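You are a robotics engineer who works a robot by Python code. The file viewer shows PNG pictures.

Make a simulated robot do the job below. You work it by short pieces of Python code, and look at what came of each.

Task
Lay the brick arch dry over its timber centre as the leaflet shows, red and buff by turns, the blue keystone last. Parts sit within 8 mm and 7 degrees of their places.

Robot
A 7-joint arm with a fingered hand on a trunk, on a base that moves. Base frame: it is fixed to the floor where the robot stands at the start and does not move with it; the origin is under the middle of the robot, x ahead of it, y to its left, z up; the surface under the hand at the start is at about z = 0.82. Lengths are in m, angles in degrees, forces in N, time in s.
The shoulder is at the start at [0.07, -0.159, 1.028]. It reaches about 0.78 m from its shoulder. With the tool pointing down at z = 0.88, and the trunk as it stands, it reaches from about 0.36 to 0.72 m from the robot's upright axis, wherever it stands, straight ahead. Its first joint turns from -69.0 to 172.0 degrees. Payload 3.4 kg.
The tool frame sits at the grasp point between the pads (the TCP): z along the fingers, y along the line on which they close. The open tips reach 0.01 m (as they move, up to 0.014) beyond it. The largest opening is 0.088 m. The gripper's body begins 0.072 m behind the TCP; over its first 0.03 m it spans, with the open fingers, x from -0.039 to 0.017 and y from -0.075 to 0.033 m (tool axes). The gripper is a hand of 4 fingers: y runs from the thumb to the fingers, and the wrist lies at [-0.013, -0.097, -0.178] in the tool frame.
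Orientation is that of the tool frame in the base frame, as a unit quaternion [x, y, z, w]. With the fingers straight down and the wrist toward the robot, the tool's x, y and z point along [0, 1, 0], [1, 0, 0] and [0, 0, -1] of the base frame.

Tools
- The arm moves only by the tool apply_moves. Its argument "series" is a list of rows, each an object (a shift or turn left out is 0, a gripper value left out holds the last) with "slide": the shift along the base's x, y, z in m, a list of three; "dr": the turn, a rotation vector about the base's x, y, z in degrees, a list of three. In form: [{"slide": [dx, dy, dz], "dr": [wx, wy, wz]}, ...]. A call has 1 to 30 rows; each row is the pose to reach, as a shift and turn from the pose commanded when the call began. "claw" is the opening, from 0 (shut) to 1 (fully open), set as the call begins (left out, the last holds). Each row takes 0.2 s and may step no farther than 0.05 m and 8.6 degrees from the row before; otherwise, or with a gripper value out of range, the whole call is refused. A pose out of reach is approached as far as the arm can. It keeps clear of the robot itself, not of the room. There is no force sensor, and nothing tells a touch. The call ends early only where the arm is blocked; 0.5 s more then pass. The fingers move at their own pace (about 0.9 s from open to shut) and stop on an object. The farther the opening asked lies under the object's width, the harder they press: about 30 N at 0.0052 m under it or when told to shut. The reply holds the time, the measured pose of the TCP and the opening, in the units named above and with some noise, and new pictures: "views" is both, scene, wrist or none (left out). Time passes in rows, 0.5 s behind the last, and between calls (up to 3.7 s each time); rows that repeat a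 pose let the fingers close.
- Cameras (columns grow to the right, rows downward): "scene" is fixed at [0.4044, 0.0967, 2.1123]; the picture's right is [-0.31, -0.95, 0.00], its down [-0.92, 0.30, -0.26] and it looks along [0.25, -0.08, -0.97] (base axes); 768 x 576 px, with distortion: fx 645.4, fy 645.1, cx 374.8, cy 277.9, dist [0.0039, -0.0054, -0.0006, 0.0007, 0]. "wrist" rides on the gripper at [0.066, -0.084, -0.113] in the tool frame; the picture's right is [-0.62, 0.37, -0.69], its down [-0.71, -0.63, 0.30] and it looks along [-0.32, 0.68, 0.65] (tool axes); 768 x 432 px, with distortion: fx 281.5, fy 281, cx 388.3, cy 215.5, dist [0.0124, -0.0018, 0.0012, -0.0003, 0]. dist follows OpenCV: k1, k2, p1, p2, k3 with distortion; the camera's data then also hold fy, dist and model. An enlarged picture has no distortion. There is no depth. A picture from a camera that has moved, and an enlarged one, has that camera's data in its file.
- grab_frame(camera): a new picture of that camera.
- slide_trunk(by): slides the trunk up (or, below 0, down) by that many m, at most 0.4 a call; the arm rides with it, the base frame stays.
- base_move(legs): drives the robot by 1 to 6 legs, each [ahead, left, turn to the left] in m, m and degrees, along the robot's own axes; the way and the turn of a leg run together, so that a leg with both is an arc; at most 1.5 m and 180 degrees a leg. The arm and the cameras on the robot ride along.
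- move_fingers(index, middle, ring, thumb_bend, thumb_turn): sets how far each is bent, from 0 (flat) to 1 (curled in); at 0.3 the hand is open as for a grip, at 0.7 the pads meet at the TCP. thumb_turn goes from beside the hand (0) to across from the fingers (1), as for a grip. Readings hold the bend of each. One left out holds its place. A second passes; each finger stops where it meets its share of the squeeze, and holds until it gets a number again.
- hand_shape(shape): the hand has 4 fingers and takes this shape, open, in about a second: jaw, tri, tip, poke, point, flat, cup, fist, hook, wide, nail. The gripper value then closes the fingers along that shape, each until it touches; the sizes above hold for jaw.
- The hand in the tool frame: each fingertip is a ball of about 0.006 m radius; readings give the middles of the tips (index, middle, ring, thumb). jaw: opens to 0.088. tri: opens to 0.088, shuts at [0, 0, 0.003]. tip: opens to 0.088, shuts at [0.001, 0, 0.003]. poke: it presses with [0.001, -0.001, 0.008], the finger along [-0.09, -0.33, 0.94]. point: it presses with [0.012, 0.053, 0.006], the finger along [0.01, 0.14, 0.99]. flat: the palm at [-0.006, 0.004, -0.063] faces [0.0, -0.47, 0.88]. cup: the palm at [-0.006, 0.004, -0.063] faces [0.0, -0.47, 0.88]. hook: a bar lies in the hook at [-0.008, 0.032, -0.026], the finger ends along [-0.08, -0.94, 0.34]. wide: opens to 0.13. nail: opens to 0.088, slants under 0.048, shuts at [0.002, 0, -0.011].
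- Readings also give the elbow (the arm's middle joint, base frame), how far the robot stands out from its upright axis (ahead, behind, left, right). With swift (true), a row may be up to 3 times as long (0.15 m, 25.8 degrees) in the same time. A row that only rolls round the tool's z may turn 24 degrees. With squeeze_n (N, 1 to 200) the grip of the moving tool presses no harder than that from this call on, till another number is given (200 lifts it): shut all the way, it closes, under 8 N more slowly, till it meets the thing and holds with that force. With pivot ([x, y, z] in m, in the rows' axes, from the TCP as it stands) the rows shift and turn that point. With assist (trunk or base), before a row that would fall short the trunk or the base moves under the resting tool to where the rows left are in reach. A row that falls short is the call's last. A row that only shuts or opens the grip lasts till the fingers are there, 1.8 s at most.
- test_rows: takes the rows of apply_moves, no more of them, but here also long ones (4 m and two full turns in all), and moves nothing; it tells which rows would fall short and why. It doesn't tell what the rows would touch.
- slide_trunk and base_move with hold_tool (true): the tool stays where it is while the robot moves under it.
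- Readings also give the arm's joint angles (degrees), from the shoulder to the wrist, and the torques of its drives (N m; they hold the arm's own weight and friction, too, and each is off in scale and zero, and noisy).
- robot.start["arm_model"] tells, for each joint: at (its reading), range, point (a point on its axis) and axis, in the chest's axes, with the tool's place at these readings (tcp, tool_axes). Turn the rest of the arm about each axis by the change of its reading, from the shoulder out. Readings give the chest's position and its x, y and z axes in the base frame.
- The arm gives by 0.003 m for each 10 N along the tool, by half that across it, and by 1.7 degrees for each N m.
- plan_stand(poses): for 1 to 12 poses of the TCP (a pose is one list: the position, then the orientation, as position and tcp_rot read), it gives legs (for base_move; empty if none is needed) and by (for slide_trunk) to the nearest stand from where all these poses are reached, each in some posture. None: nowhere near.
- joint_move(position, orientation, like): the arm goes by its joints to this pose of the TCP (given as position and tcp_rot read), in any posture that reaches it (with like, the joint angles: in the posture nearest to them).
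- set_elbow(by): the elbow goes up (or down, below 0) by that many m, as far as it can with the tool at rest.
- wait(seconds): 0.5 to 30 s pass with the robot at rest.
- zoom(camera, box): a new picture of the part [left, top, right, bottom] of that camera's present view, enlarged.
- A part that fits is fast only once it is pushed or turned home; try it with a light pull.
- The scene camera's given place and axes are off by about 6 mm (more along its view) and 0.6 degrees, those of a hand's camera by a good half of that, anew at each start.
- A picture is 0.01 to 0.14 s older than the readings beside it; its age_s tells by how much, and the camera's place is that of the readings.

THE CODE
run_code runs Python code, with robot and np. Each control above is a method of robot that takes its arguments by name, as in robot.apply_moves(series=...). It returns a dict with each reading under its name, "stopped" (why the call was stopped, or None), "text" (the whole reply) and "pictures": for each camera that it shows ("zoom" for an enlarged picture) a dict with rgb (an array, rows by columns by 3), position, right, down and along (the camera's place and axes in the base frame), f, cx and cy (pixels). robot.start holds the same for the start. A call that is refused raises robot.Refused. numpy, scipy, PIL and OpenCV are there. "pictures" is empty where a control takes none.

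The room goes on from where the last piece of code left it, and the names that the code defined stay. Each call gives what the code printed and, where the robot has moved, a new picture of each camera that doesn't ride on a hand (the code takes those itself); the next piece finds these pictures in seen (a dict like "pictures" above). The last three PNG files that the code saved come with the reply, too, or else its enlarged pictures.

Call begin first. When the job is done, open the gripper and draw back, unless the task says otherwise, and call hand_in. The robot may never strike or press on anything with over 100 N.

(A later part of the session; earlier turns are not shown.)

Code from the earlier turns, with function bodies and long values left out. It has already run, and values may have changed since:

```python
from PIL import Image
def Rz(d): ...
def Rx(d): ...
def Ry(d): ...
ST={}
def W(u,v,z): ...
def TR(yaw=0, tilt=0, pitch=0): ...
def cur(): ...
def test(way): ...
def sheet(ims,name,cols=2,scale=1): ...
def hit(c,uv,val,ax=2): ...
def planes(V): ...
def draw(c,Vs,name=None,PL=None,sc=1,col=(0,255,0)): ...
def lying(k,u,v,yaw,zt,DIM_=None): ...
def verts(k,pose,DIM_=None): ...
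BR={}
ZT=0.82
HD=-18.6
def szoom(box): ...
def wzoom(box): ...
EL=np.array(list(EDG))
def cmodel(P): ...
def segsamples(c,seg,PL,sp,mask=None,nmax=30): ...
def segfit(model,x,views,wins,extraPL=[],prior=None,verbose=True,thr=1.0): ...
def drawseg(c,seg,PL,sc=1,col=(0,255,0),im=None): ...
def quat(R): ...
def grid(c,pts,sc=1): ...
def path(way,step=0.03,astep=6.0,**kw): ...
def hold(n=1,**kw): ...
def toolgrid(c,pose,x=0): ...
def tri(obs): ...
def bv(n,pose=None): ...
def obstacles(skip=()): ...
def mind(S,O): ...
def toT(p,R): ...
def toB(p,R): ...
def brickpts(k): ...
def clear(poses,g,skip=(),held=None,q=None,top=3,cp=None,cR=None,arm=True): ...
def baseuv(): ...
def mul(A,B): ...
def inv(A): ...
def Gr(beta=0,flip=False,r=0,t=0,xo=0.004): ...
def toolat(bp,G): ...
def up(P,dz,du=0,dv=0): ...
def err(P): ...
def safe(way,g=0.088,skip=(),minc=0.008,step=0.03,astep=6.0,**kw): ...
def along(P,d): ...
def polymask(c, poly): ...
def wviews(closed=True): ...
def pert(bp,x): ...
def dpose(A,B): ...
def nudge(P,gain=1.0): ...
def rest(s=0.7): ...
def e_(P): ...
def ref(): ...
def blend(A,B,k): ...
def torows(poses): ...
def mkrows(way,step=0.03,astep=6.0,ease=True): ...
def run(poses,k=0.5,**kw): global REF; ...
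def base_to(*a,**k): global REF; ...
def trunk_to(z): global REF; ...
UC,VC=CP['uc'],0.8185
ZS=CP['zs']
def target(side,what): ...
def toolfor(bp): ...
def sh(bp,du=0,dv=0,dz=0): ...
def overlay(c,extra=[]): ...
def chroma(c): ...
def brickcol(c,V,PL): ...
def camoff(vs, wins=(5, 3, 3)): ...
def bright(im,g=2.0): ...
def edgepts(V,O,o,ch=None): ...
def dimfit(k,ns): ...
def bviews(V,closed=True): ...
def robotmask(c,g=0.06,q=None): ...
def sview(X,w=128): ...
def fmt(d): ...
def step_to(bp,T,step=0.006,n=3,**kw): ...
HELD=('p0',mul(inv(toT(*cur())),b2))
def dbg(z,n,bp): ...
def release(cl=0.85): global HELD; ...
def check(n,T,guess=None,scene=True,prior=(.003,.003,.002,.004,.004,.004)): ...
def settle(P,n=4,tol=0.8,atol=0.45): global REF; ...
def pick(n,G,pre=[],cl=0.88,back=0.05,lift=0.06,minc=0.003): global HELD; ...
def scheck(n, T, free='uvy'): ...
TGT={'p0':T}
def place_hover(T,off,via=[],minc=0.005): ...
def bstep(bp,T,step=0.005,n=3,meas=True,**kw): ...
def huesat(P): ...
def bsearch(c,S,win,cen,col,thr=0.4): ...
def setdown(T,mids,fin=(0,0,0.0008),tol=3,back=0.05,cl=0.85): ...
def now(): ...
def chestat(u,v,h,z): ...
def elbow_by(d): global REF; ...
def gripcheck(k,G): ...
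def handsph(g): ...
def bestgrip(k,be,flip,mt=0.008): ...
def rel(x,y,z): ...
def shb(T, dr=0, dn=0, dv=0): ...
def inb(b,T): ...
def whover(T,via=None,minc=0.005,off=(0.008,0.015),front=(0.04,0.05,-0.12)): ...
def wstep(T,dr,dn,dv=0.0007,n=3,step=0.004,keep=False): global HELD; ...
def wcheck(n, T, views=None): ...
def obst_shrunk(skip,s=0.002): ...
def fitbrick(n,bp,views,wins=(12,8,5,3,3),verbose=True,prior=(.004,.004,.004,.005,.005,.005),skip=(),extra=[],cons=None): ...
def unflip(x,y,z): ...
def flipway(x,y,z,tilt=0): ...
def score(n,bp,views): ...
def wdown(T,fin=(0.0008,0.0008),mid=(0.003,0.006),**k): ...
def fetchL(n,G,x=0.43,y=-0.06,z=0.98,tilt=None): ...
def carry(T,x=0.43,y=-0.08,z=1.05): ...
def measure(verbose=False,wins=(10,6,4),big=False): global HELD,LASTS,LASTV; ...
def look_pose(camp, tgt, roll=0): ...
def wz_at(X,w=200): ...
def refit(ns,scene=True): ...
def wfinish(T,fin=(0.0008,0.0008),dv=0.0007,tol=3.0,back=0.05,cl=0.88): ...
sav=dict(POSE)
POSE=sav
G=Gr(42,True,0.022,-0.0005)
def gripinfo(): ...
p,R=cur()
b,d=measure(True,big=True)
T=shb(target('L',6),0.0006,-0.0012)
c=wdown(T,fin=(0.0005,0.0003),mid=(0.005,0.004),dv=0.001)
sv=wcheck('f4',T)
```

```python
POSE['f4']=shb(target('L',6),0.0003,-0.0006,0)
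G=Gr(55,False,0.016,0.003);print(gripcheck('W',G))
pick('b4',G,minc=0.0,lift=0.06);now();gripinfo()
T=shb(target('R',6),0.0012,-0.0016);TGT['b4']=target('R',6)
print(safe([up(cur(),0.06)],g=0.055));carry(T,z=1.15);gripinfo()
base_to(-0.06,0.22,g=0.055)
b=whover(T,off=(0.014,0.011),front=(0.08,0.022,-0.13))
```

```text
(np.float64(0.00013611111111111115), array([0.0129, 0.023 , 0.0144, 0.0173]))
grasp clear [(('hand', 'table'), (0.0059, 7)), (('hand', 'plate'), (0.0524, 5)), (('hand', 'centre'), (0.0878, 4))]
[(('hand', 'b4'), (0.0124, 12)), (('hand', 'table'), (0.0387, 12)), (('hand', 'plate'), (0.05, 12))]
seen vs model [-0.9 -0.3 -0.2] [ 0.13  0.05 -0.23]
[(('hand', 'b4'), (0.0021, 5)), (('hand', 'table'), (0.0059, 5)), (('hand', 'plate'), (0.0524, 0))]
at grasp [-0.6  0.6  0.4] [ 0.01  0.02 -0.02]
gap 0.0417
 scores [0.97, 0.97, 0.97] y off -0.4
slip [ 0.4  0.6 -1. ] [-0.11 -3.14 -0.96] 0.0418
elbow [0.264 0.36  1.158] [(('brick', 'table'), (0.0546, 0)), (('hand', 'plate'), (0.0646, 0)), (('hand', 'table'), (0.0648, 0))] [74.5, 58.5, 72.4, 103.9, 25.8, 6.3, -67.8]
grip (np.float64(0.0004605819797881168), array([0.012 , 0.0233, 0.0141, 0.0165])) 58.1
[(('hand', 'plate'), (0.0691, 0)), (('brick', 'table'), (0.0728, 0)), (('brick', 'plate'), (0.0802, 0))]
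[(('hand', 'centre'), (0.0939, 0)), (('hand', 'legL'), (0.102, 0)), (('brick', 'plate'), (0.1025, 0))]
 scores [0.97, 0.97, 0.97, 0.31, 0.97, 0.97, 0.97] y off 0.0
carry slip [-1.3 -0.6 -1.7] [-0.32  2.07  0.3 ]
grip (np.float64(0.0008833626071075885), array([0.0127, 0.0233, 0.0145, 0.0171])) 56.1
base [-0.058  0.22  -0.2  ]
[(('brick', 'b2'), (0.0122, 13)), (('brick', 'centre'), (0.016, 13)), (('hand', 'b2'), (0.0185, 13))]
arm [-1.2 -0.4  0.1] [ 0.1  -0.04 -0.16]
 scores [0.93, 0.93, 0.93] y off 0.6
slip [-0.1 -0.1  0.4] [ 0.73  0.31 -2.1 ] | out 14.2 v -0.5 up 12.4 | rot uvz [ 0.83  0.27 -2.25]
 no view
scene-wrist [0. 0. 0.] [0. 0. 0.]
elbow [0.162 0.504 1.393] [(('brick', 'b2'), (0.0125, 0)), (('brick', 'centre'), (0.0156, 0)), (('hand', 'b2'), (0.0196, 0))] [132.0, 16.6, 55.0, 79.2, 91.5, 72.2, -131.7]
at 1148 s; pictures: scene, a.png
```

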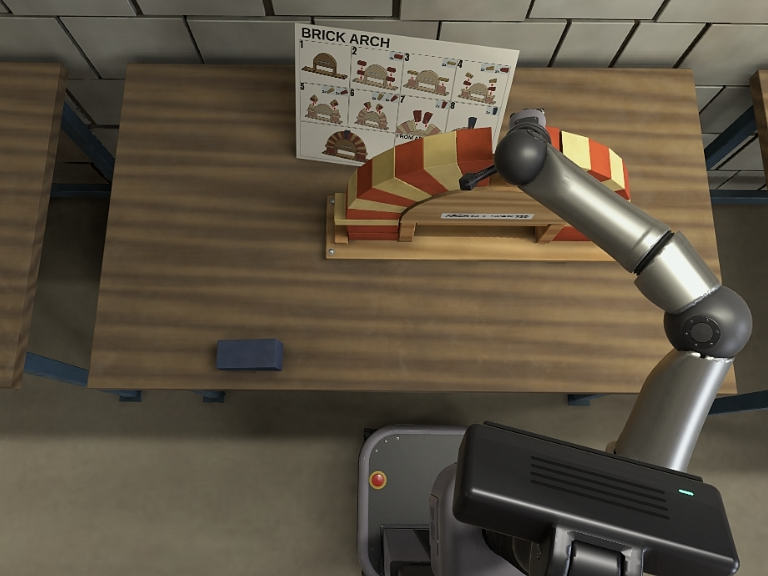

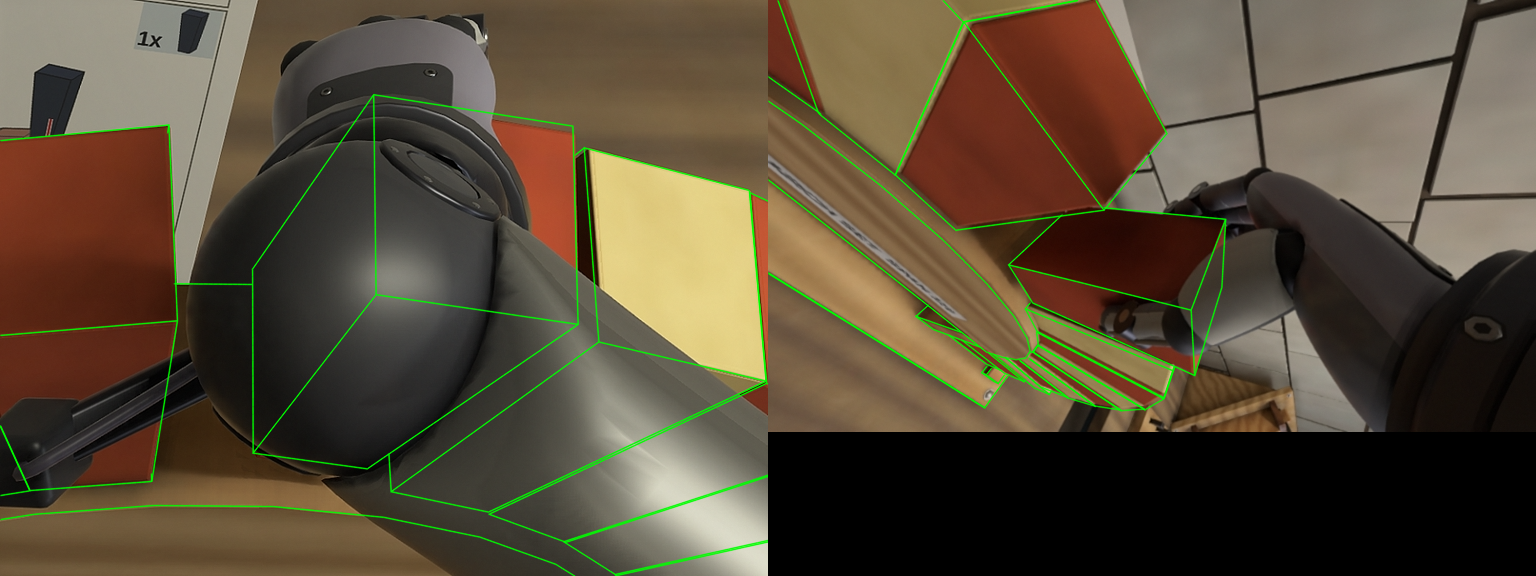

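```python
c=wdown(T,fin=(0.0002,0.0004),mid=(0.005,0.004),dv=0.0012)
print(safe([up(cur(),0.03,0.0,0),(W(0.0,0.66,1.26),TR(0,-10)),(W(-0.05,0.64,1.06),TR(0,0))]))
base_to(-0.45,0.08)
sv=wcheck('b4',T);sheet([overlay(sv),overlay(c)],'a.png')
sv=sview(target('R','K')[0],100);Image.fromarray(sv['rgb']).save('b.png')
```

```text
arm err [-0.3 -0.4 -0.5] [-0.16 -0.17 -0.21] | slip [-0.8  0.1  0.7] [-0.16 -0.35  0.95] | out 5.0 v 0.8 up 5.0 | rot uvz [-0.32 -0.52  0.75]
arm err [-0.6 -0.1  0.7] [-0.08  0.26  0.07] | slip [-0.5 -1.7 -1. ] [-0.32  0.57  1.27] | out -0.4 v -0.6 up 1.4 | rot uvz [-0.4   0.83  1.34]
[(('hand', 'b4'), (0.0012, 0)), (('hand', 'b2'), (0.0114, 0)), (('hand', 'f4'), (0.0233, 0))]
 fit b4 [(142, 0.11), (95, 0.08)] sd [0.1 0.1 0.1] [0.1 0.1 0.1]
b4 off target [-2.6 -1.3  0.6] [-0.21 -0.01 -0.69]
[(('hand', 'b4'), (0.0137, 0)), (('hand', 'f4'), (0.0336, 0)), (('hand', 'b2'), (0.0426, 0))]
base [-0.452  0.079 -0.8  ]
 fit b4 [(170, 0.45)] sd [0.2 0.4 0.7] [0.1 0.1 0.1]
b4 placed: out -0.0 v -2.2 up 0.6 | rot uvz [ 0.02  0.29 -0.14]
at 1165 s; pictures: scene, a.png, b.png
```

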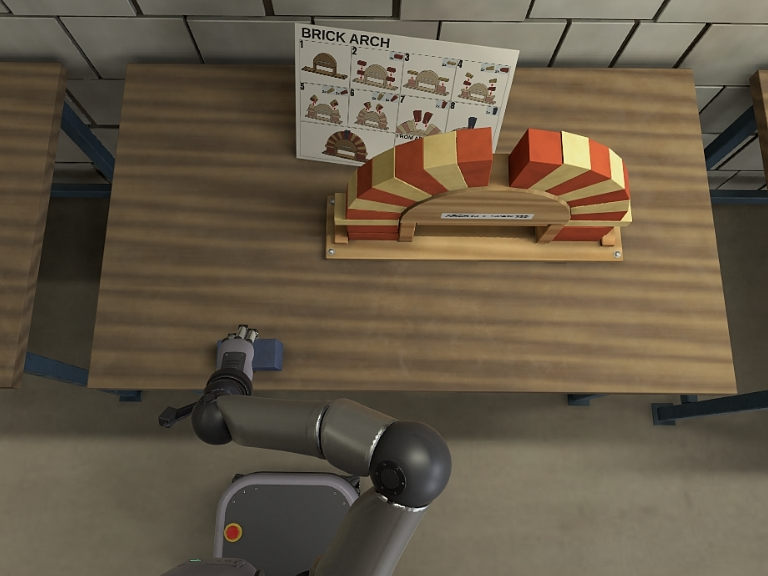

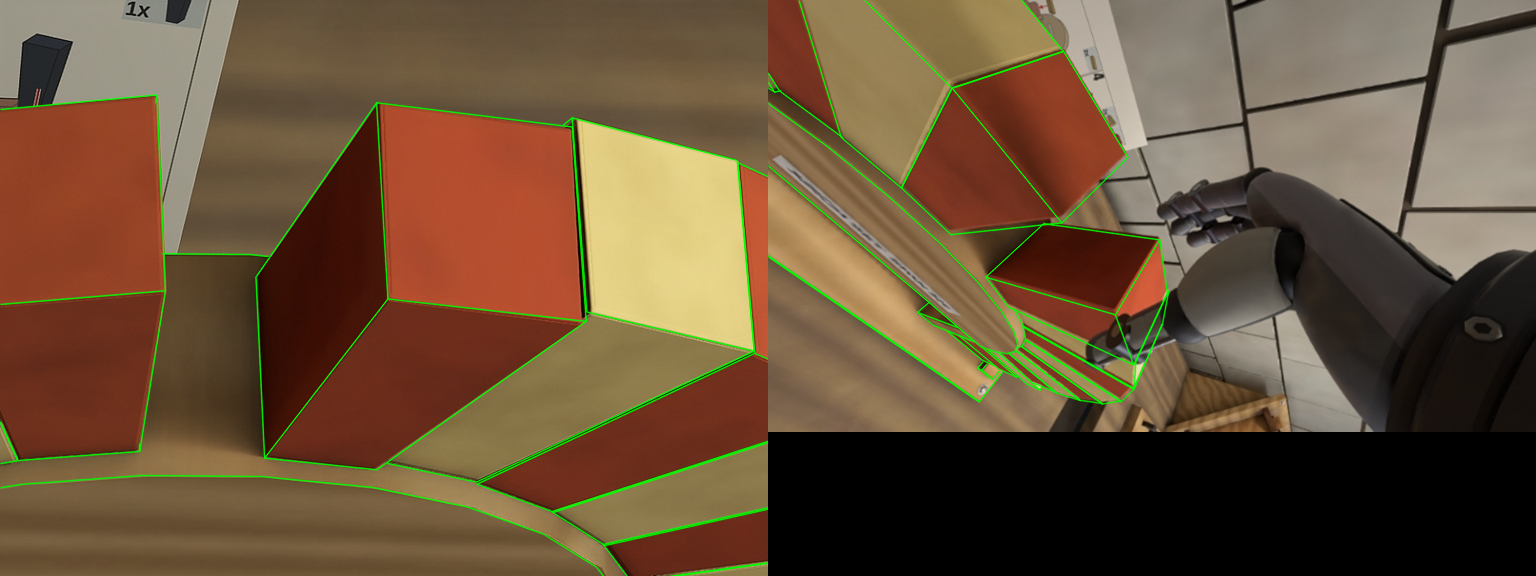

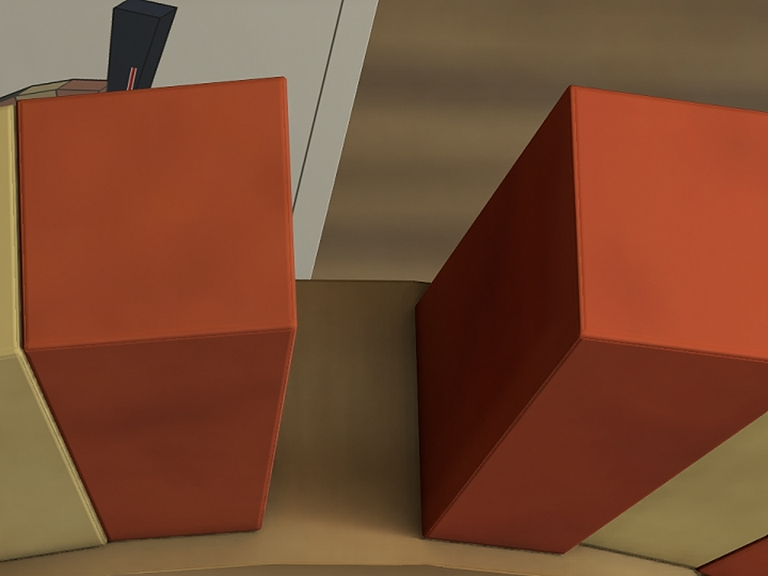

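```python
zt_=ZS+0.2595*np.cos(np.radians(6))+0.0005;zb_=ZS+0.1595
A=hit(sv,[(287,77),(296,328),(571,86),(582,336)],zt_);B=hit(sv,[(262,529),(425,538)],zb_)
print(A-[UC,VC,0],B-[UC,VC,0]);print('top gap',A[2,0]-A[0,0],A[3,0]-A[1,0],'bottom gap',B[1,0]-B[0,0])
print(safe([(rel(0.5,-0.2,1.04),TR(0,0))]));rest()
c,zs=bviews(bv('key'),closed=False)
def kmodel(x):
    D_={'K':x[:3]};V=verts('K',lying('K',BR['key']['u']+x[3],BR['key']['v']+x[4],BR['key']['yaw'],ZT,D_),D_);return V[EL],[planes(V)]
sheet([draw(z,[bv('key')]) for z in [c]+zs[:1]],'a.png')
for be,r,t in[(60,.024,.004),(65,.033,0.001),(70,.030,0.002),(75,.031,0.002),(80,.029,0.002)]:
    G=Gr(be,False,r,t);P=toolat(target('R','K'),G);print('K',be,gripcheck('K',G),clear([P,along(P,0.025),along(P,0.05)],0.078,arm=False,top=2),clear([toolat(POSE['key'],G)],0.078,arm=False,skip=('key',),top=1),test([along(toolat(POSE['key'],G),0.05),toolat(POSE['key'],G)])['text'][:60])
```

```text
[[-0.027   0.0281  1.2144]
 [-0.0274 -0.0275  1.2144]
 [ 0.0304  0.0266  1.2144]
 [ 0.0295 -0.0287  1.2144]] [[-0.0173 -0.0273  1.1153]
 [ 0.0182 -0.029   1.1153]]
top gap 0.05737133639498465 0.05692901616005008 bottom gap 0.03554166840239878
[(('hand', 'key'), (0.1296, 6)), (('hand', 'centre'), (0.145, 9)), (('hand', 'legL'), (0.1471, 9))]
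K 60 (np.float64(-0.001483333333333326), array([0.0134, 0.0256, 0.016 , 0.018 ])) [(('hand', 'f4'), (0.0048, 0)), (('hand', 'b4'), (0.0129, 0))] [(('hand', 'table'), (0.0077, 0))] every row is in reach
fingertips at the last pose, as now be
K 65 (np.float64(0.00013611111111111115), array([0.0171, 0.0233, 0.0128, 0.0218])) [(('hand', 'f4'), (0.0071, 0)), (('hand', 'b4'), (0.0129, 0))] [(('hand', 'table'), (0.0048, 0))] every row is in reach
fingertips at the last pose, as now be
K 70 (np.float64(0.00013611111111110422), array([0.0155, 0.0238, 0.0125, 0.0204])) [(('hand', 'f4'), (0.0071, 0)), (('hand', 'b4'), (0.0129, 0))] [(('hand', 'table'), (0.0047, 0))] every row is in reach
fingertips at the last pose, as now be
K 75 (np.float64(0.0014541634818379737), array([0.0155, 0.0237, 0.0117, 0.0204])) [(('hand', 'f4'), (0.0088, 0)), (('hand', 'b4'), (0.0129, 0))] [(('hand', 'table'), (0.0041, 0))] every row is in reach
fingertips at the last pose, as now be
K 80 (np.float64(0.0010179381948464059), array([0.0152, 0.0233, 0.0107, 0.0202])) [(('hand', 'f4'), (0.0098, 0)), (('hand', 'b4'), (0.0129, 1))] [(('hand', 'table'), (0.0034, 0))] every row is in reach
fingertips at the last pose, as now be
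at 1168 s; pictures: scene, a.png
```

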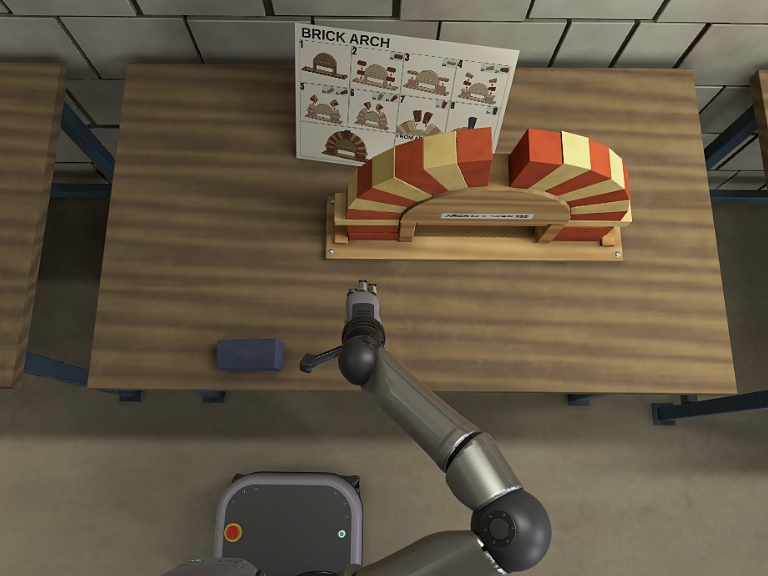

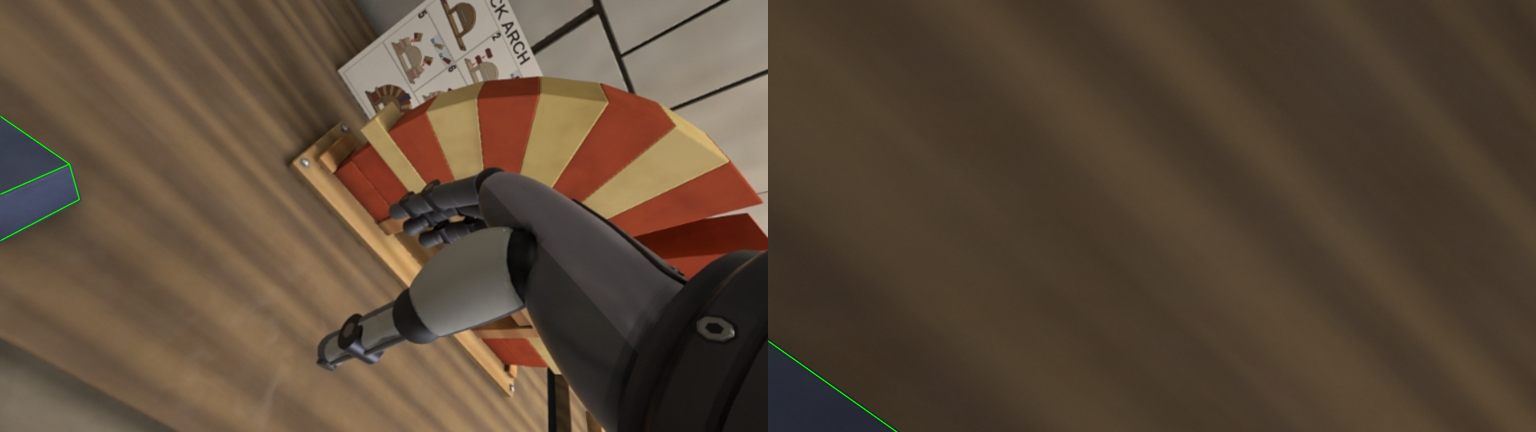

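```python
n='key';G=Gr(68,False,0.031,0.003);print(gripcheck('K',G))
P=toolat(POSE[n],G);A=along(P,0.05)
print(clear(mkrows([up(A,0.06),A,P]),0.079,top=4))
print(safe([up(A,0.06),A],claw=0.88));settle(A,1);now()
c,zs=bviews(bv(n),closed=False);b=fitbrick(n,POSE[n],[c],(6,4),verbose=False,prior=(.003,.003,.0002,.0001,.0001,.003))
b=fitbrick(n,b,zs,(5,3),prior=(.003,.003,.0002,.0001,.0001,.003));d=dpose(b,POSE[n]);print('seen vs model',fmt(d));assert np.abs(d[0]).max()<4
print(safe([P],g=0.079,minc=0.0,step=0.012));print('at grasp',settle(P))
hold(6,claw=0.0);rest(0.5);HELD=(n,mul(inv(toT(*cur())),POSE[n]));print('gap',ST['finger_gap'])
b,d=measure(True);print(fmt(d));now()
HELD=(n,mul(inv(toT(*cur())),POSE[n]))
sheet([overlay(LASTV[0],[bv(n,LASTV[2])]),dbg(LASTV[1][0],n,LASTV[2])],'a.png')
```

```text
(np.float64(0.00013611111111111115), array([0.0147, 0.0249, 0.014 , 0.0195]))
[(('hand', 'key'), (0.0026, 19)), (('hand', 'table'), (0.0061, 19)), (('arm', 'table'), (0.0666, 19)), (('arm', 'key'), (0.1015, 19))]
[(('hand', 'key'), (0.0147, 16)), (('hand', 'table'), (0.0296, 16)), (('arm', 'table'), (0.0901, 16))]
elbow [-0.062  0.253  1.094] [(('hand', 'key'), (0.0089, 0)), (('hand', 'table'), (0.0299, 0)), (('arm', 'table'), (0.0904, 0))] [37.0, 59.8, 103.6, 101.5, 15.7, -5.2, -68.9]
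 fit key [(156, 0.26), (112, 0.19)] sd [0.1 0.1 0.1] [0.1 0.1 0.1]
seen vs model [0.4 0.  0.4] [ 0.08 -0.15 -0.17]
[(('hand', 'key'), (0.0026, 5)), (('hand', 'table'), (0.0061, 5)), (('arm', 'table'), (0.0666, 5))]
at grasp [-1.6  0.5  0.9] [-0.44  0.1   0.09]
gap 0.0429
 scores [0.94, 0.94, 0.94] y off 0.2
[-0.6 -0.1  0.5] [ 0.32 -0.18 -0.24]
elbow [-0.092  0.262  1.056] [(('brick', 'table'), (0.0002, 0)), (('hand', 'table'), (0.0067, 0)), (('arm', 'table'), (0.0675, 0))] [32.0, 50.9, 107.7, 98.1, 13.6, -0.8, -71.5]
at 1184 s; pictures: scene, a.png
```

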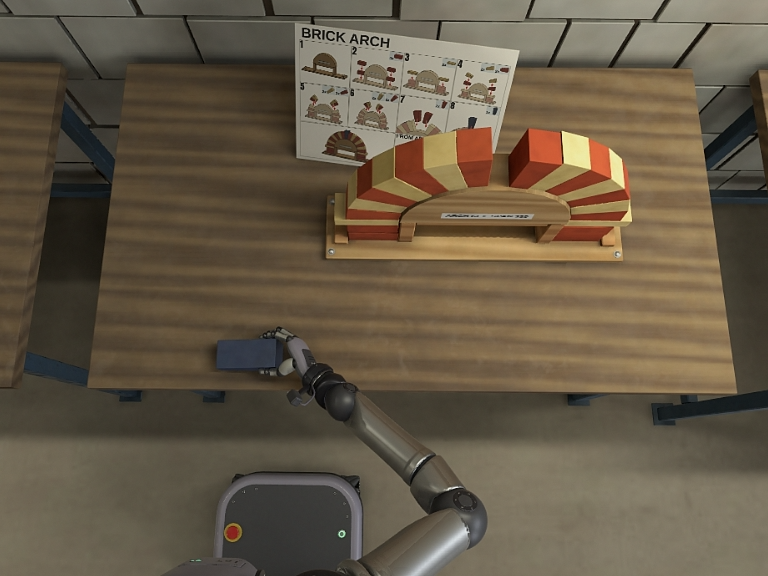

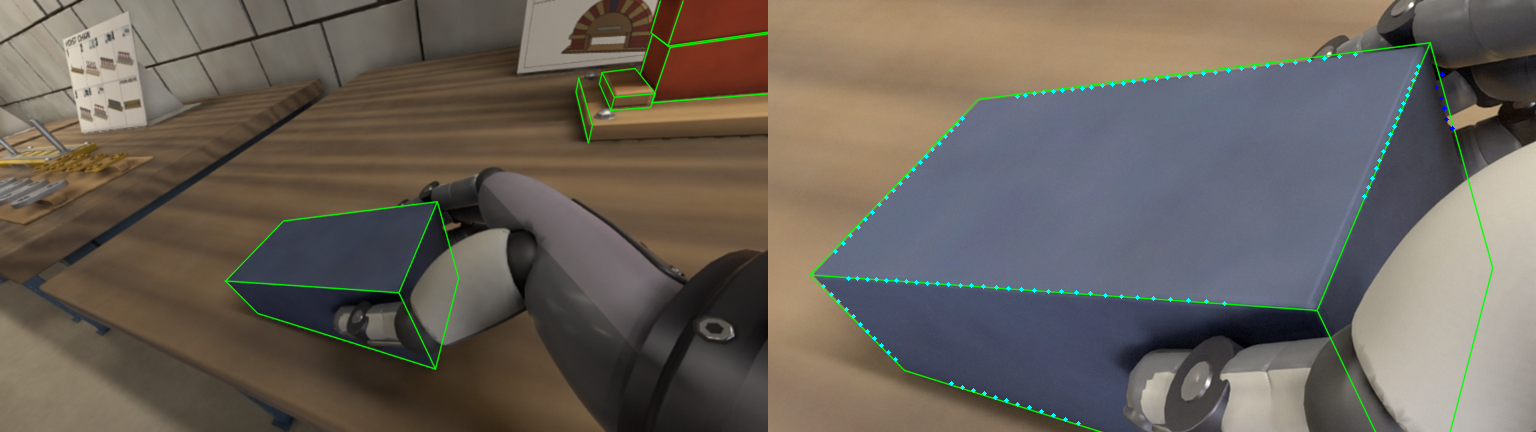

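```python
b0_=POSE['key'];V=bv('key');piv=(V[0]+V[2])/2;print(piv)
def tipped(a,dz):
    Q=Ry(-a);return (piv+Q@(b0_[0]-piv)+[0,0,dz],Q@b0_[1])
poses=[toolfor(tipped(a,0.001*min(a/10,1)+0.001*a/65)) for a in np.arange(2.5,65.1,2.5)]
print(test(poses)['text'][:200]);print(clear(poses,0.055,held=HELD))
assert test(poses)['text'].startswith('every row')
run(poses);rest(0.5);b,d=measure(True,big=True);print(fmt(d));gripinfo();now()
p,R=cur()
run(mkrows([(p+[0,0,0.03],R)],0.008));rest(0.5);b,d=measure(True,big=True);print(fmt(d));gripinfo()
sheet([overlay(LASTV[0],[bv(n,LASTV[2])]),dbg(LASTV[1][0],n,LASTV[2])],'a.png')
```

```text
[-0.5255  0.544   0.819 ]
every row is in reach
fingertips at the last pose, as now bent (base frame): [[0.713, 0.314, 0.911], [0.71, 0.301, 0.913], [0.705, 0.288, 0.917], [0.653, 0.33, 0.913]]
[(('brick', 'table'), (0.0003, 0)), (('hand', 'table'), (0.0112, 0)), (('arm', 'table'), (0.0786, 0))]
 scores [0.87, 0.87, 0.87, 0.35, 0.87, 0.87, 0.87] y off 1.7
[-1.1 -1.6 -0.5] [ 0.15 -0.3   0.44]
grip (np.float64(0.000375930604662132), array([0.0148, 0.0247, 0.0137, 0.0196])) 68.4
elbow [-0.229  0.409  1.126] [(('brick', 'table'), (0.0017, 0)), (('hand', 'table'), (0.0868, 0)), (('hand', 'plate'), (0.1699, 0))] [70.5, 18.1, 86.8, 104.4, 32.9, 87.5, -91.4]
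 scores [0.87, 0.87, 0.87, 0.35, 0.87, 0.87, 0.87] y off 0.8
[ 0.4  1.2 -0.6] [-0.02 -0.48 -0.97]
grip (np.float64(0.001536417447723374), array([0.0144, 0.0251, 0.014 , 0.0193])) 68.8
at 1193 s; pictures: scene, a.png
```

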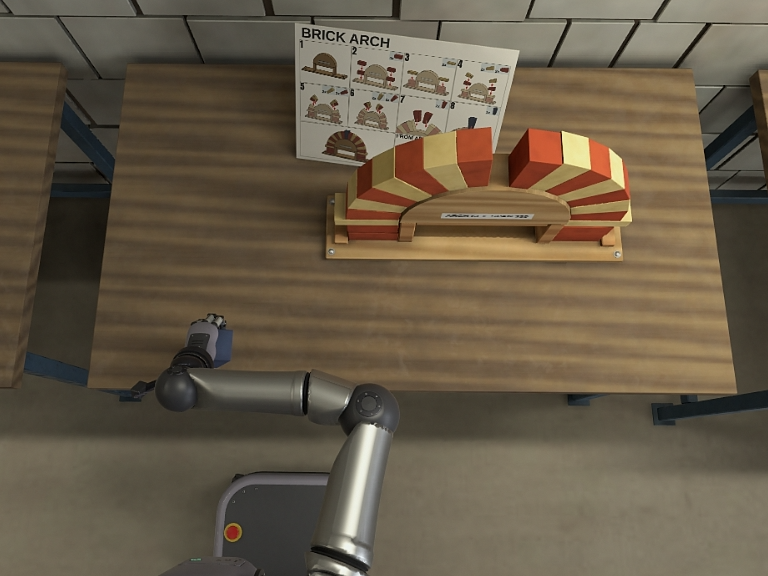

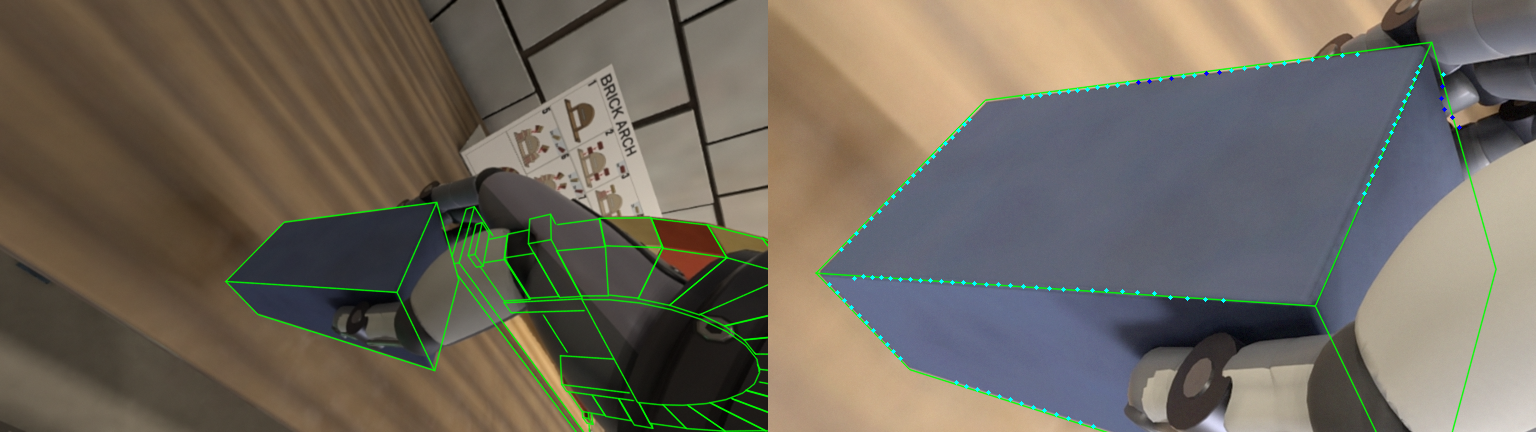

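```python
TK=target('R','K');TGT['key']=TK
T=sh(TK,0.0007,-0.0005,0.0005)
R=toolfor(T)[1]
print(safe([up(cur(),0.08),(rel(0.45,-0.12,1.15),R)],g=0.055));rest();now()
trunk_to(1.21)
base_to(-0.12,0.22,g=0.055);now()
way=[toolfor(sh(T,0,-0.13,0.115)),toolfor(sh(T,0,0,0.115)),toolfor(sh(T,0,0,0.05)),toolfor(T)]
print(test(way)['text'][:300]);print(clear(mkrows(way[:3]),0.055,held=HELD,top=5))
```

```text
[(('brick', 'table'), (0.0476, 0)), (('hand', 'table'), (0.1333, 0)), (('hand', 'plate'), (0.1701, 2))]
elbow [-0.102  0.344  1.297] [(('hand', 'f5'), (0.2062, 0)), (('hand', 'f0'), (0.2065, 0)), (('hand', 'f3'), (0.2065, 0))] [111.9, 47.2, 87.6, 125.2, 69.2, 100.7, -114.8]
base [-0.117  0.22   0.4  ]
elbow [0.224 0.493 1.29 ] [(('hand', 'centre'), (0.0572, 0)), (('hand', 'b4'), (0.062, 0)), (('hand', 'f2'), (0.064, 0))] [112.7, 47.2, 86.6, 125.2, 69.5, 100.2, -114.5]
every row is in reach
fingertips at the last pose, as now bent (base frame): [[0.812, -0.248, 1.206], [0.809, -0.261, 1.211], [0.806, -0.272, 1.219], [0.753, -0.234, 1.209]]
[(('brick', 'b4'), (0.0052, 17)), (('brick', 'f4'), (0.0062, 17)), (('hand', 'f4'), (0.0261, 17)), (('hand', 'b4'), (0.0279, 17)), (('brick', 'b2'), (0.0494, 17))]
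at 1201 s; pictures: scene
```

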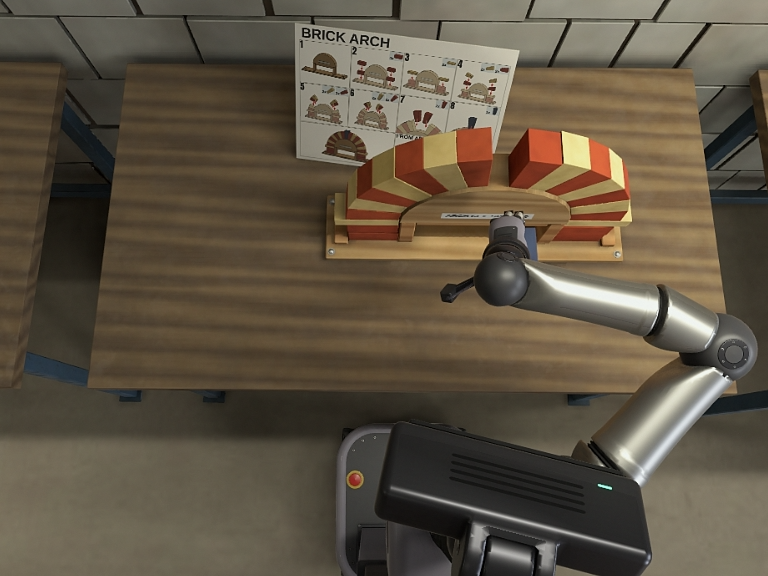

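```python
print(safe([toolfor(sh(T,0,-0.13,0.12))],g=0.055));rest();b,d=measure(True,big=True);print(fmt(d))
print(safe([toolfor(sh(T,0,0,0.12))],g=0.055,step=0.02));settle(toolfor(sh(T,0,0,0.12)),1);b,d=measure(True);print(fmt(d),fmt(dpose(b,T)))
b=bstep(sh(T,0,0,0.07),T,step=0.01,n=2)
sv=sview(b[0]);sheet([overlay(sv,[bv('key',b)]),overlay(LASTV[0],[bv('key',b)])],'a.png');now()
```

```text
[(('hand', 'b4'), (0.0527, 4)), (('hand', 'f4'), (0.0548, 4)), (('hand', 'centre'), (0.0603, 0))]
 scores [0.48, 0.48, 0.46, 0.17, 0.32, 0.48, 0.48, 0.47, 0.49, 0.46] y off 0.3
[-1.1  0.1 -3.6] [-0.14  2.39 -0.44]
[(('brick', 'b4'), (0.0145, 4)), (('brick', 'f4'), (0.016, 4)), (('brick', 'f2'), (0.0681, 0))]
 scores [0.59, 0.59, 0.59, 0.6, 0.6, 0.6] y off 0.4
[-1.6  0.1  1.1] [ 0.24 -0.43  0.68] [ -0.5   0.7 121.3] [ 0.22 -0.5   0.83]
 scores [0.67, 0.66, 0.67, 0.66, 0.66, 0.66] y off 0.4
arm err [-1.2 -0.3  1.2] [ 0.01 -0.08 -0.13] | slip [ 0.8 -0.1  1.4] [-0.21 -0.1  -0.15] | brick-target [-0.3 -0.5 72.6] [-0.21 -0.17 -0.27]
elbow [0.107 0.508 1.378] [(('brick', 'b4'), (0.0078, 0)), (('brick', 'f4'), (0.0083, 0)), (('hand', 'b4'), (0.0431, 0))] [129.6, 20.5, 72.3, 68.4, 84.8, 88.3, -145.3]
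at 1214 s; pictures: scene, a.png
```

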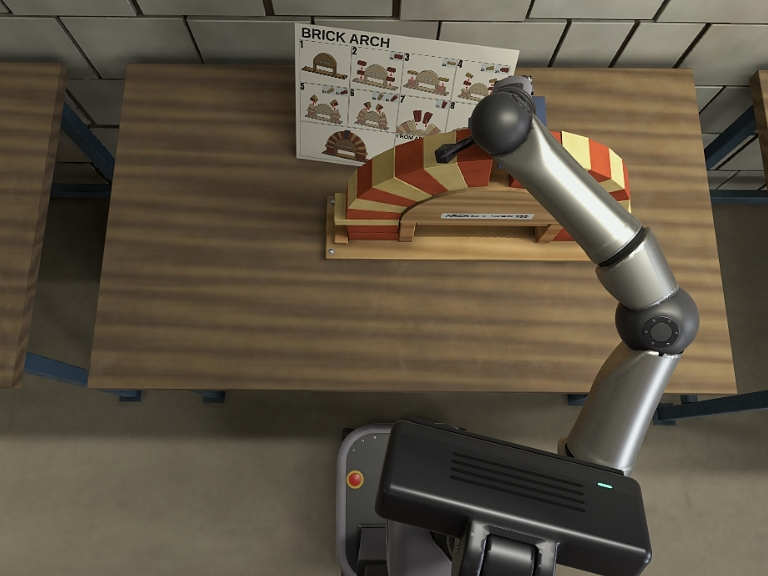

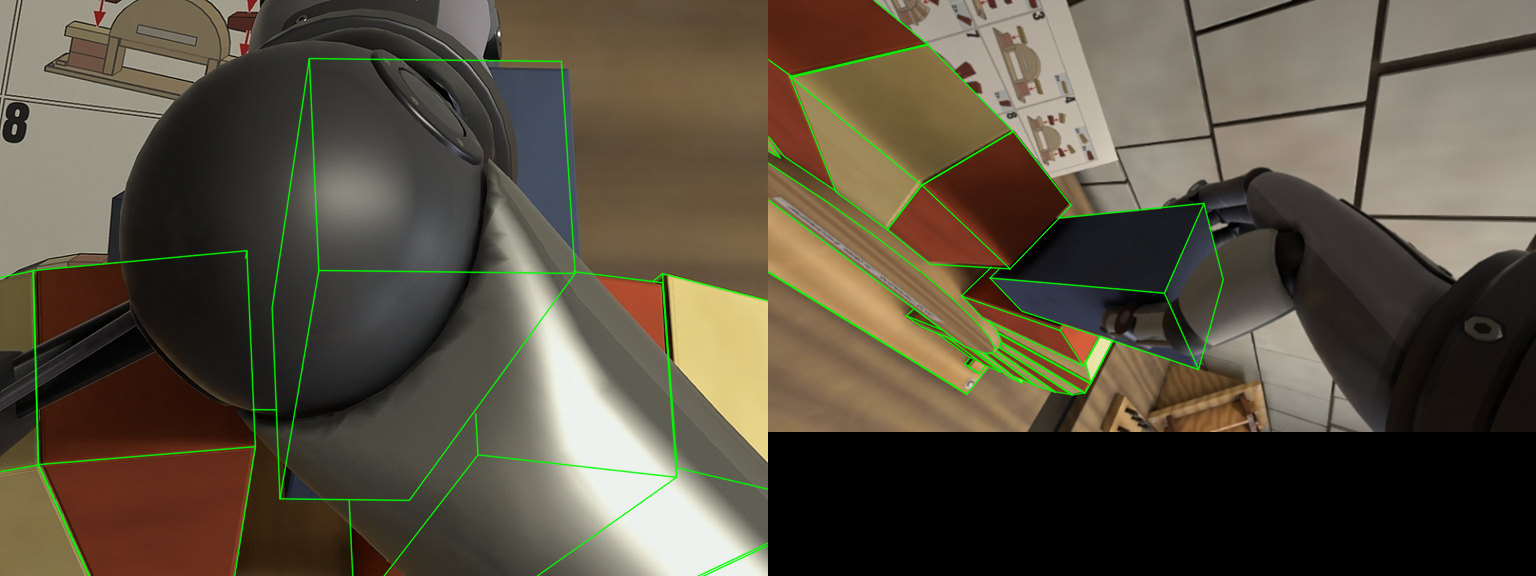

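```python
T2=sh(T,-0.0008,0.0008,0)
b=bstep(sh(T2,0,0,0.03),T,step=0.008,n=2)
b=bstep(sh(T2,0,0,0.012),T,step=0.005,n=2)
sv=sview(b[0]);sheet([overlay(sv,[bv('key',b)]),overlay(LASTV[0],[bv('key',b)])],'a.png');now();print(ST['joint torques'])
```

```text
arm err [-0.1 -0.2 -0.3] [ 0.18 -0.09  0.23] | slip [0.9 0.6 1.4] [ 0.28 -0.75  0.97] | brick-target [ 0.   1.3 31.1] [ 0.46 -0.84  1.2 ]
arm err [-1.   0.9 -1.2] [ 0.01 -0.35  0.13] | slip [-1.7 -1.3 -0.9] [-0.04  0.46 -1.03] | brick-target [-3.3  0.4  9.9] [-0.03  0.11 -0.9 ]
elbow [0.124 0.516 1.36 ] [(('brick', 'f4'), (-0.0017, 0)), (('brick', 'b4'), (0.004, 0)), (('hand', 'f4'), (0.0053, 0))] [126.1, 24.0, 69.3, 78.2, 81.7, 83.9, -136.3]
[14.53, 0.54, 6.17, -3.56, -0.93, -0.3, 0.05]
at 1223 s; pictures: scene, a.png
```

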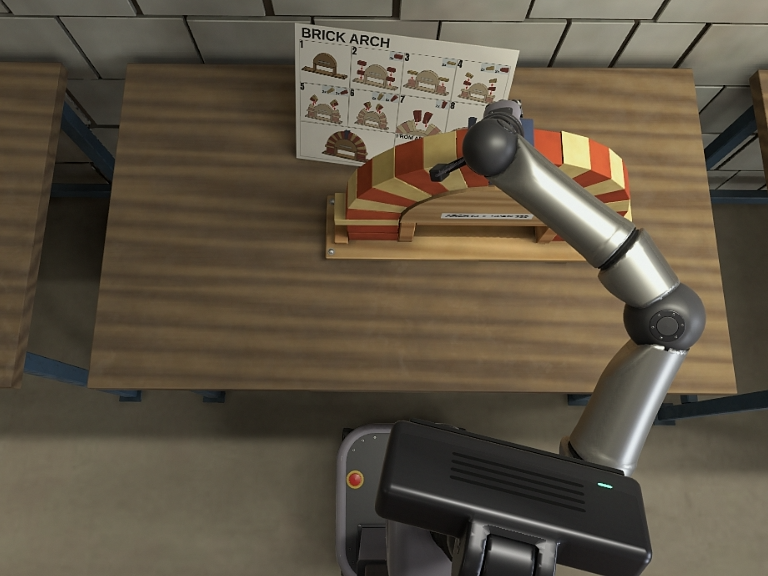

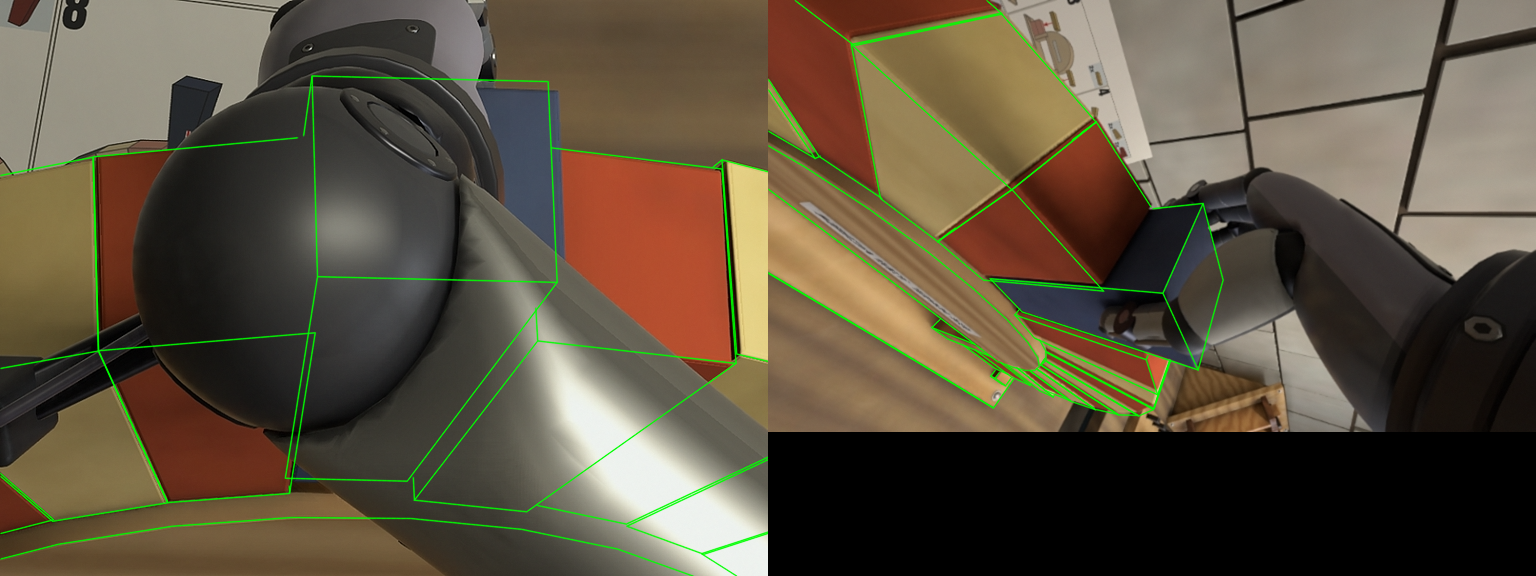

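```python
T2=sh(T,-0.0017,0.0012,0)
b=bstep(sh(T2,0,0,0.005),T,step=0.003,n=1);print(ST['joint torques'])
b=bstep(sh(T2,0,0,0.0005),T,step=0.002,n=1);print(ST['joint torques'])
sv=sview(b[0]);c,zs,_=LASTV
sheet([overlay(sv,[bv('key',b)]),bright(wzoom([180,170,500,350])['rgb'],1.5)],'a.png');now()
```

```text
arm err [-0.6  1.1 -0.7] [ 0.28 -0.14  0.24] | slip [-0.3  0.  -1.3] [ 0.11  0.13 -0.26] | brick-target [-2.5  2.6  3. ] [ 0.4  -0.   -0.02]
[14.71, 0.44, 6.3, -3.4, -0.92, -0.25, 0.01]
arm err [-0.3  0.7  1.2] [-0.32  0.2  -0.  ] | slip [ 0.8 -0.3 -0.9] [0.26 0.22 0.28] | brick-target [-1.3  1.4  0.8] [-0.06  0.42  0.28]
[13.41, 0.11, 5.13, -3.37, -0.77, -0.18, -0.01]
elbow [0.13  0.515 1.357] [(('brick', 'f4'), (-0.0008, 0)), (('brick', 'b4'), (0.0013, 0)), (('brick', 'centre'), (0.0017, 0))] [125.3, 24.5, 69.0, 78.7, 81.4, 82.7, -137.0]
at 1229 s; pictures: scene, a.png
```

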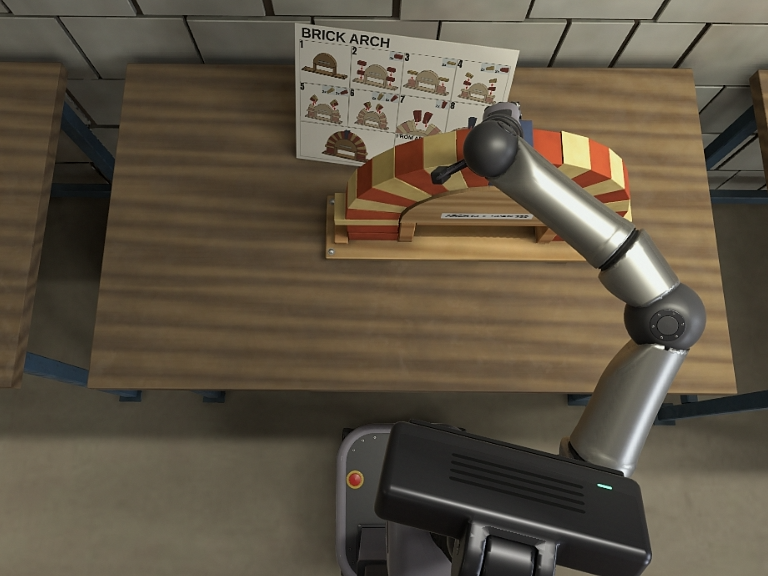

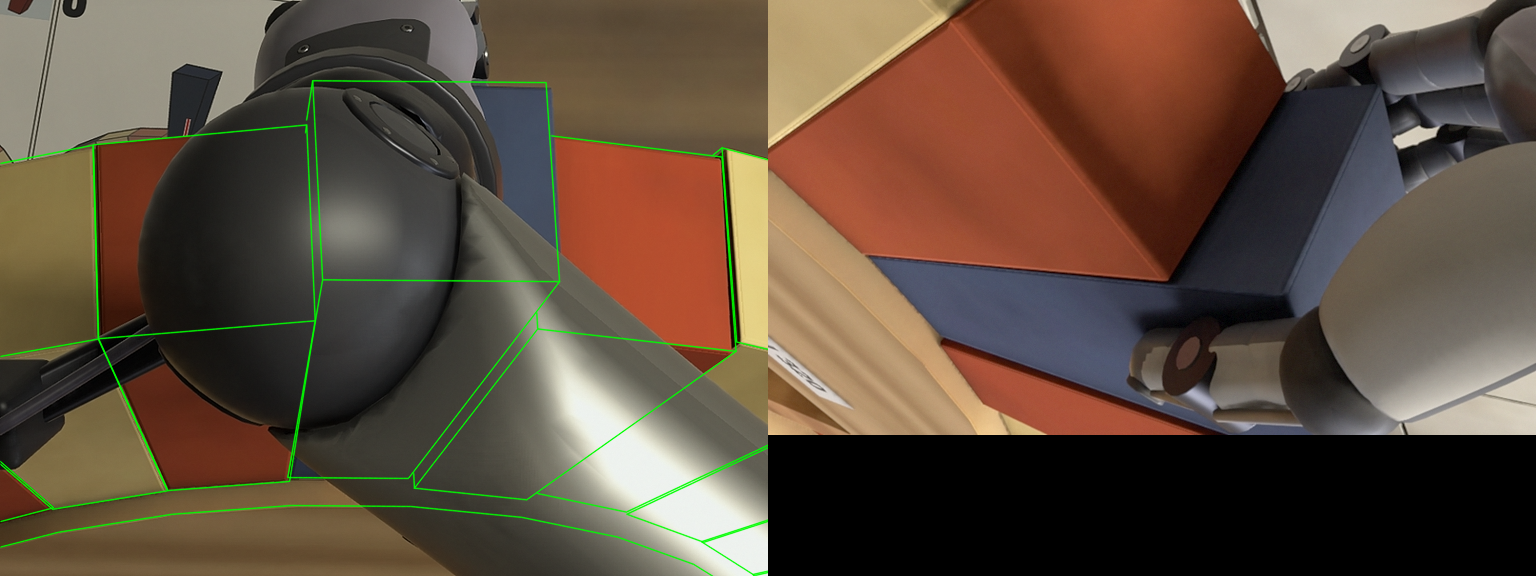

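```python
release(0.9)
print(safe([along(cur(),0.06)],g=0.078,minc=-0.002,step=0.008))
c,vs=check('key',T,scene=False)
print(safe([up(cur(),0.04),(W(-0.03,0.64,1.3),TR(0,-10)),(W(-0.03,0.6,1.1),TR(0,0))]))
base_to(-0.12,0.0)
sv=szoom([330,90,650,330]);Image.fromarray(sv['rgb']).save('a.png')
sv2=sview(TK[0],128);sheet([sv2['rgb'],overlay(sv2)],'b.png')
```

```text
[(('hand', 'key'), (0.0035, 1)), (('hand', 'f4'), (0.0077, 0)), (('hand', 'b4'), (0.0157, 0))]
 fit key [(108, 0.17), (103, 0.17)] sd [0.3 0.1 0.2] [0.1 0.1 0.1]
key off target [-1.5  0.5  2. ] [ 0.26 -0.36  0.72]
Traceback (most recent call last):
  File "code105", line 4, in <module>
    print(safe([up(cur(),0.04),(W(-0.03,0.64,1.3),TR(0,-10)),(W(-0.03,0.6,1.1),TR(0,0))]))
          ~~~~^^^^^^^^^^^^^^^^^^^^^^^^^^^^^^^^^^^^^^^^^^^^^^^^^^^^^^^^^^^^^^^^^^^^^^^^^^^
  File "code26", line 43, in safe
    if not t.startswith('every row'): raise RuntimeError(t)
                                      ^^^^^^^^^^^^^^^^^^^^^
RuntimeError: would fall short: row 3 (row 3: joint 4 at its end (1 is at the shoulder); short by 0.008 m and 0.0 degrees; the last pose is in reach with the trunk moved by -0.05 m; with assist the robot looks for a place from which the rows are in reach)
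fingertips at the last pose, as now bent (base frame): [[0.624, -0.173, 1.097], [0.619, -0.186, 1.096], [0.616, -0.2, 1.1], [0.536, -0.148, 1.098]]
at 1234 s; pictures: scene, 1832_zoom.png, 1833_zoom.png
```

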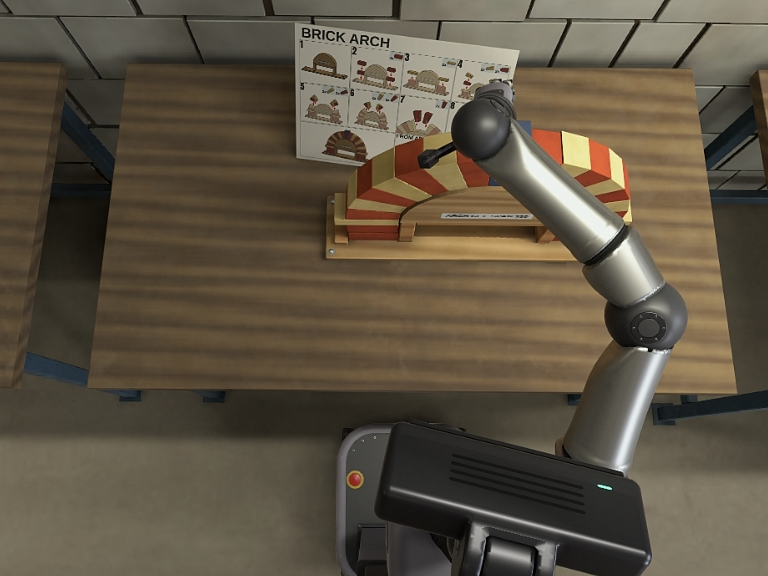

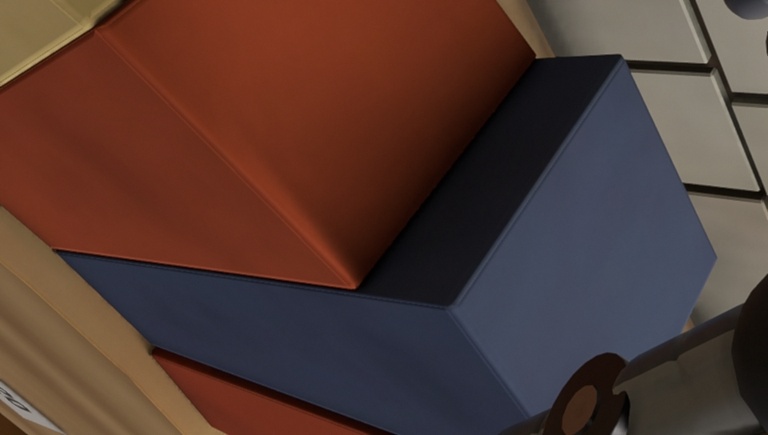

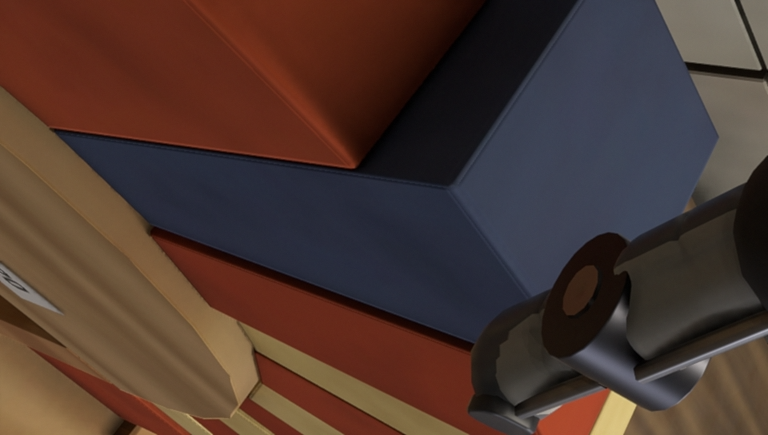

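```python
print(safe([up(cur(),0.04),(W(-0.03,0.65,1.3),TR(0,-10)),(W(-0.03,0.64,1.15),TR(0,0))]))
base_to(-0.12,-0.08)
sv=szoom([330,90,650,330]);Image.fromarray(sv['rgb']).save('a.png')
sv2=sview(TK[0],128)
P=look_pose(np.array([-0.013,0.47,1.12]),(-0.013,0.79,1.10));print(safe([P]));rest()
c,z=wz_at((-0.013,0.79,1.165),200);z['rgb']=bright(z['rgb'],1.3)
sheet([c['rgb'],overlay(c),z['rgb'],sv2['rgb']],'b.png')
```

```text
[(('hand', 'key'), (0.0336, 0)), (('hand', 'b4'), (0.0488, 0)), (('hand', 'f4'), (0.0554, 0))]
base [-0.122 -0.084  0.8  ]
[(('hand', 'centre'), (0.143, 12)), (('hand', 'b4'), (0.1476, 12)), (('hand', 'b6'), (0.1495, 12))]
at 1245 s; pictures: scene, a.png, b.png
```

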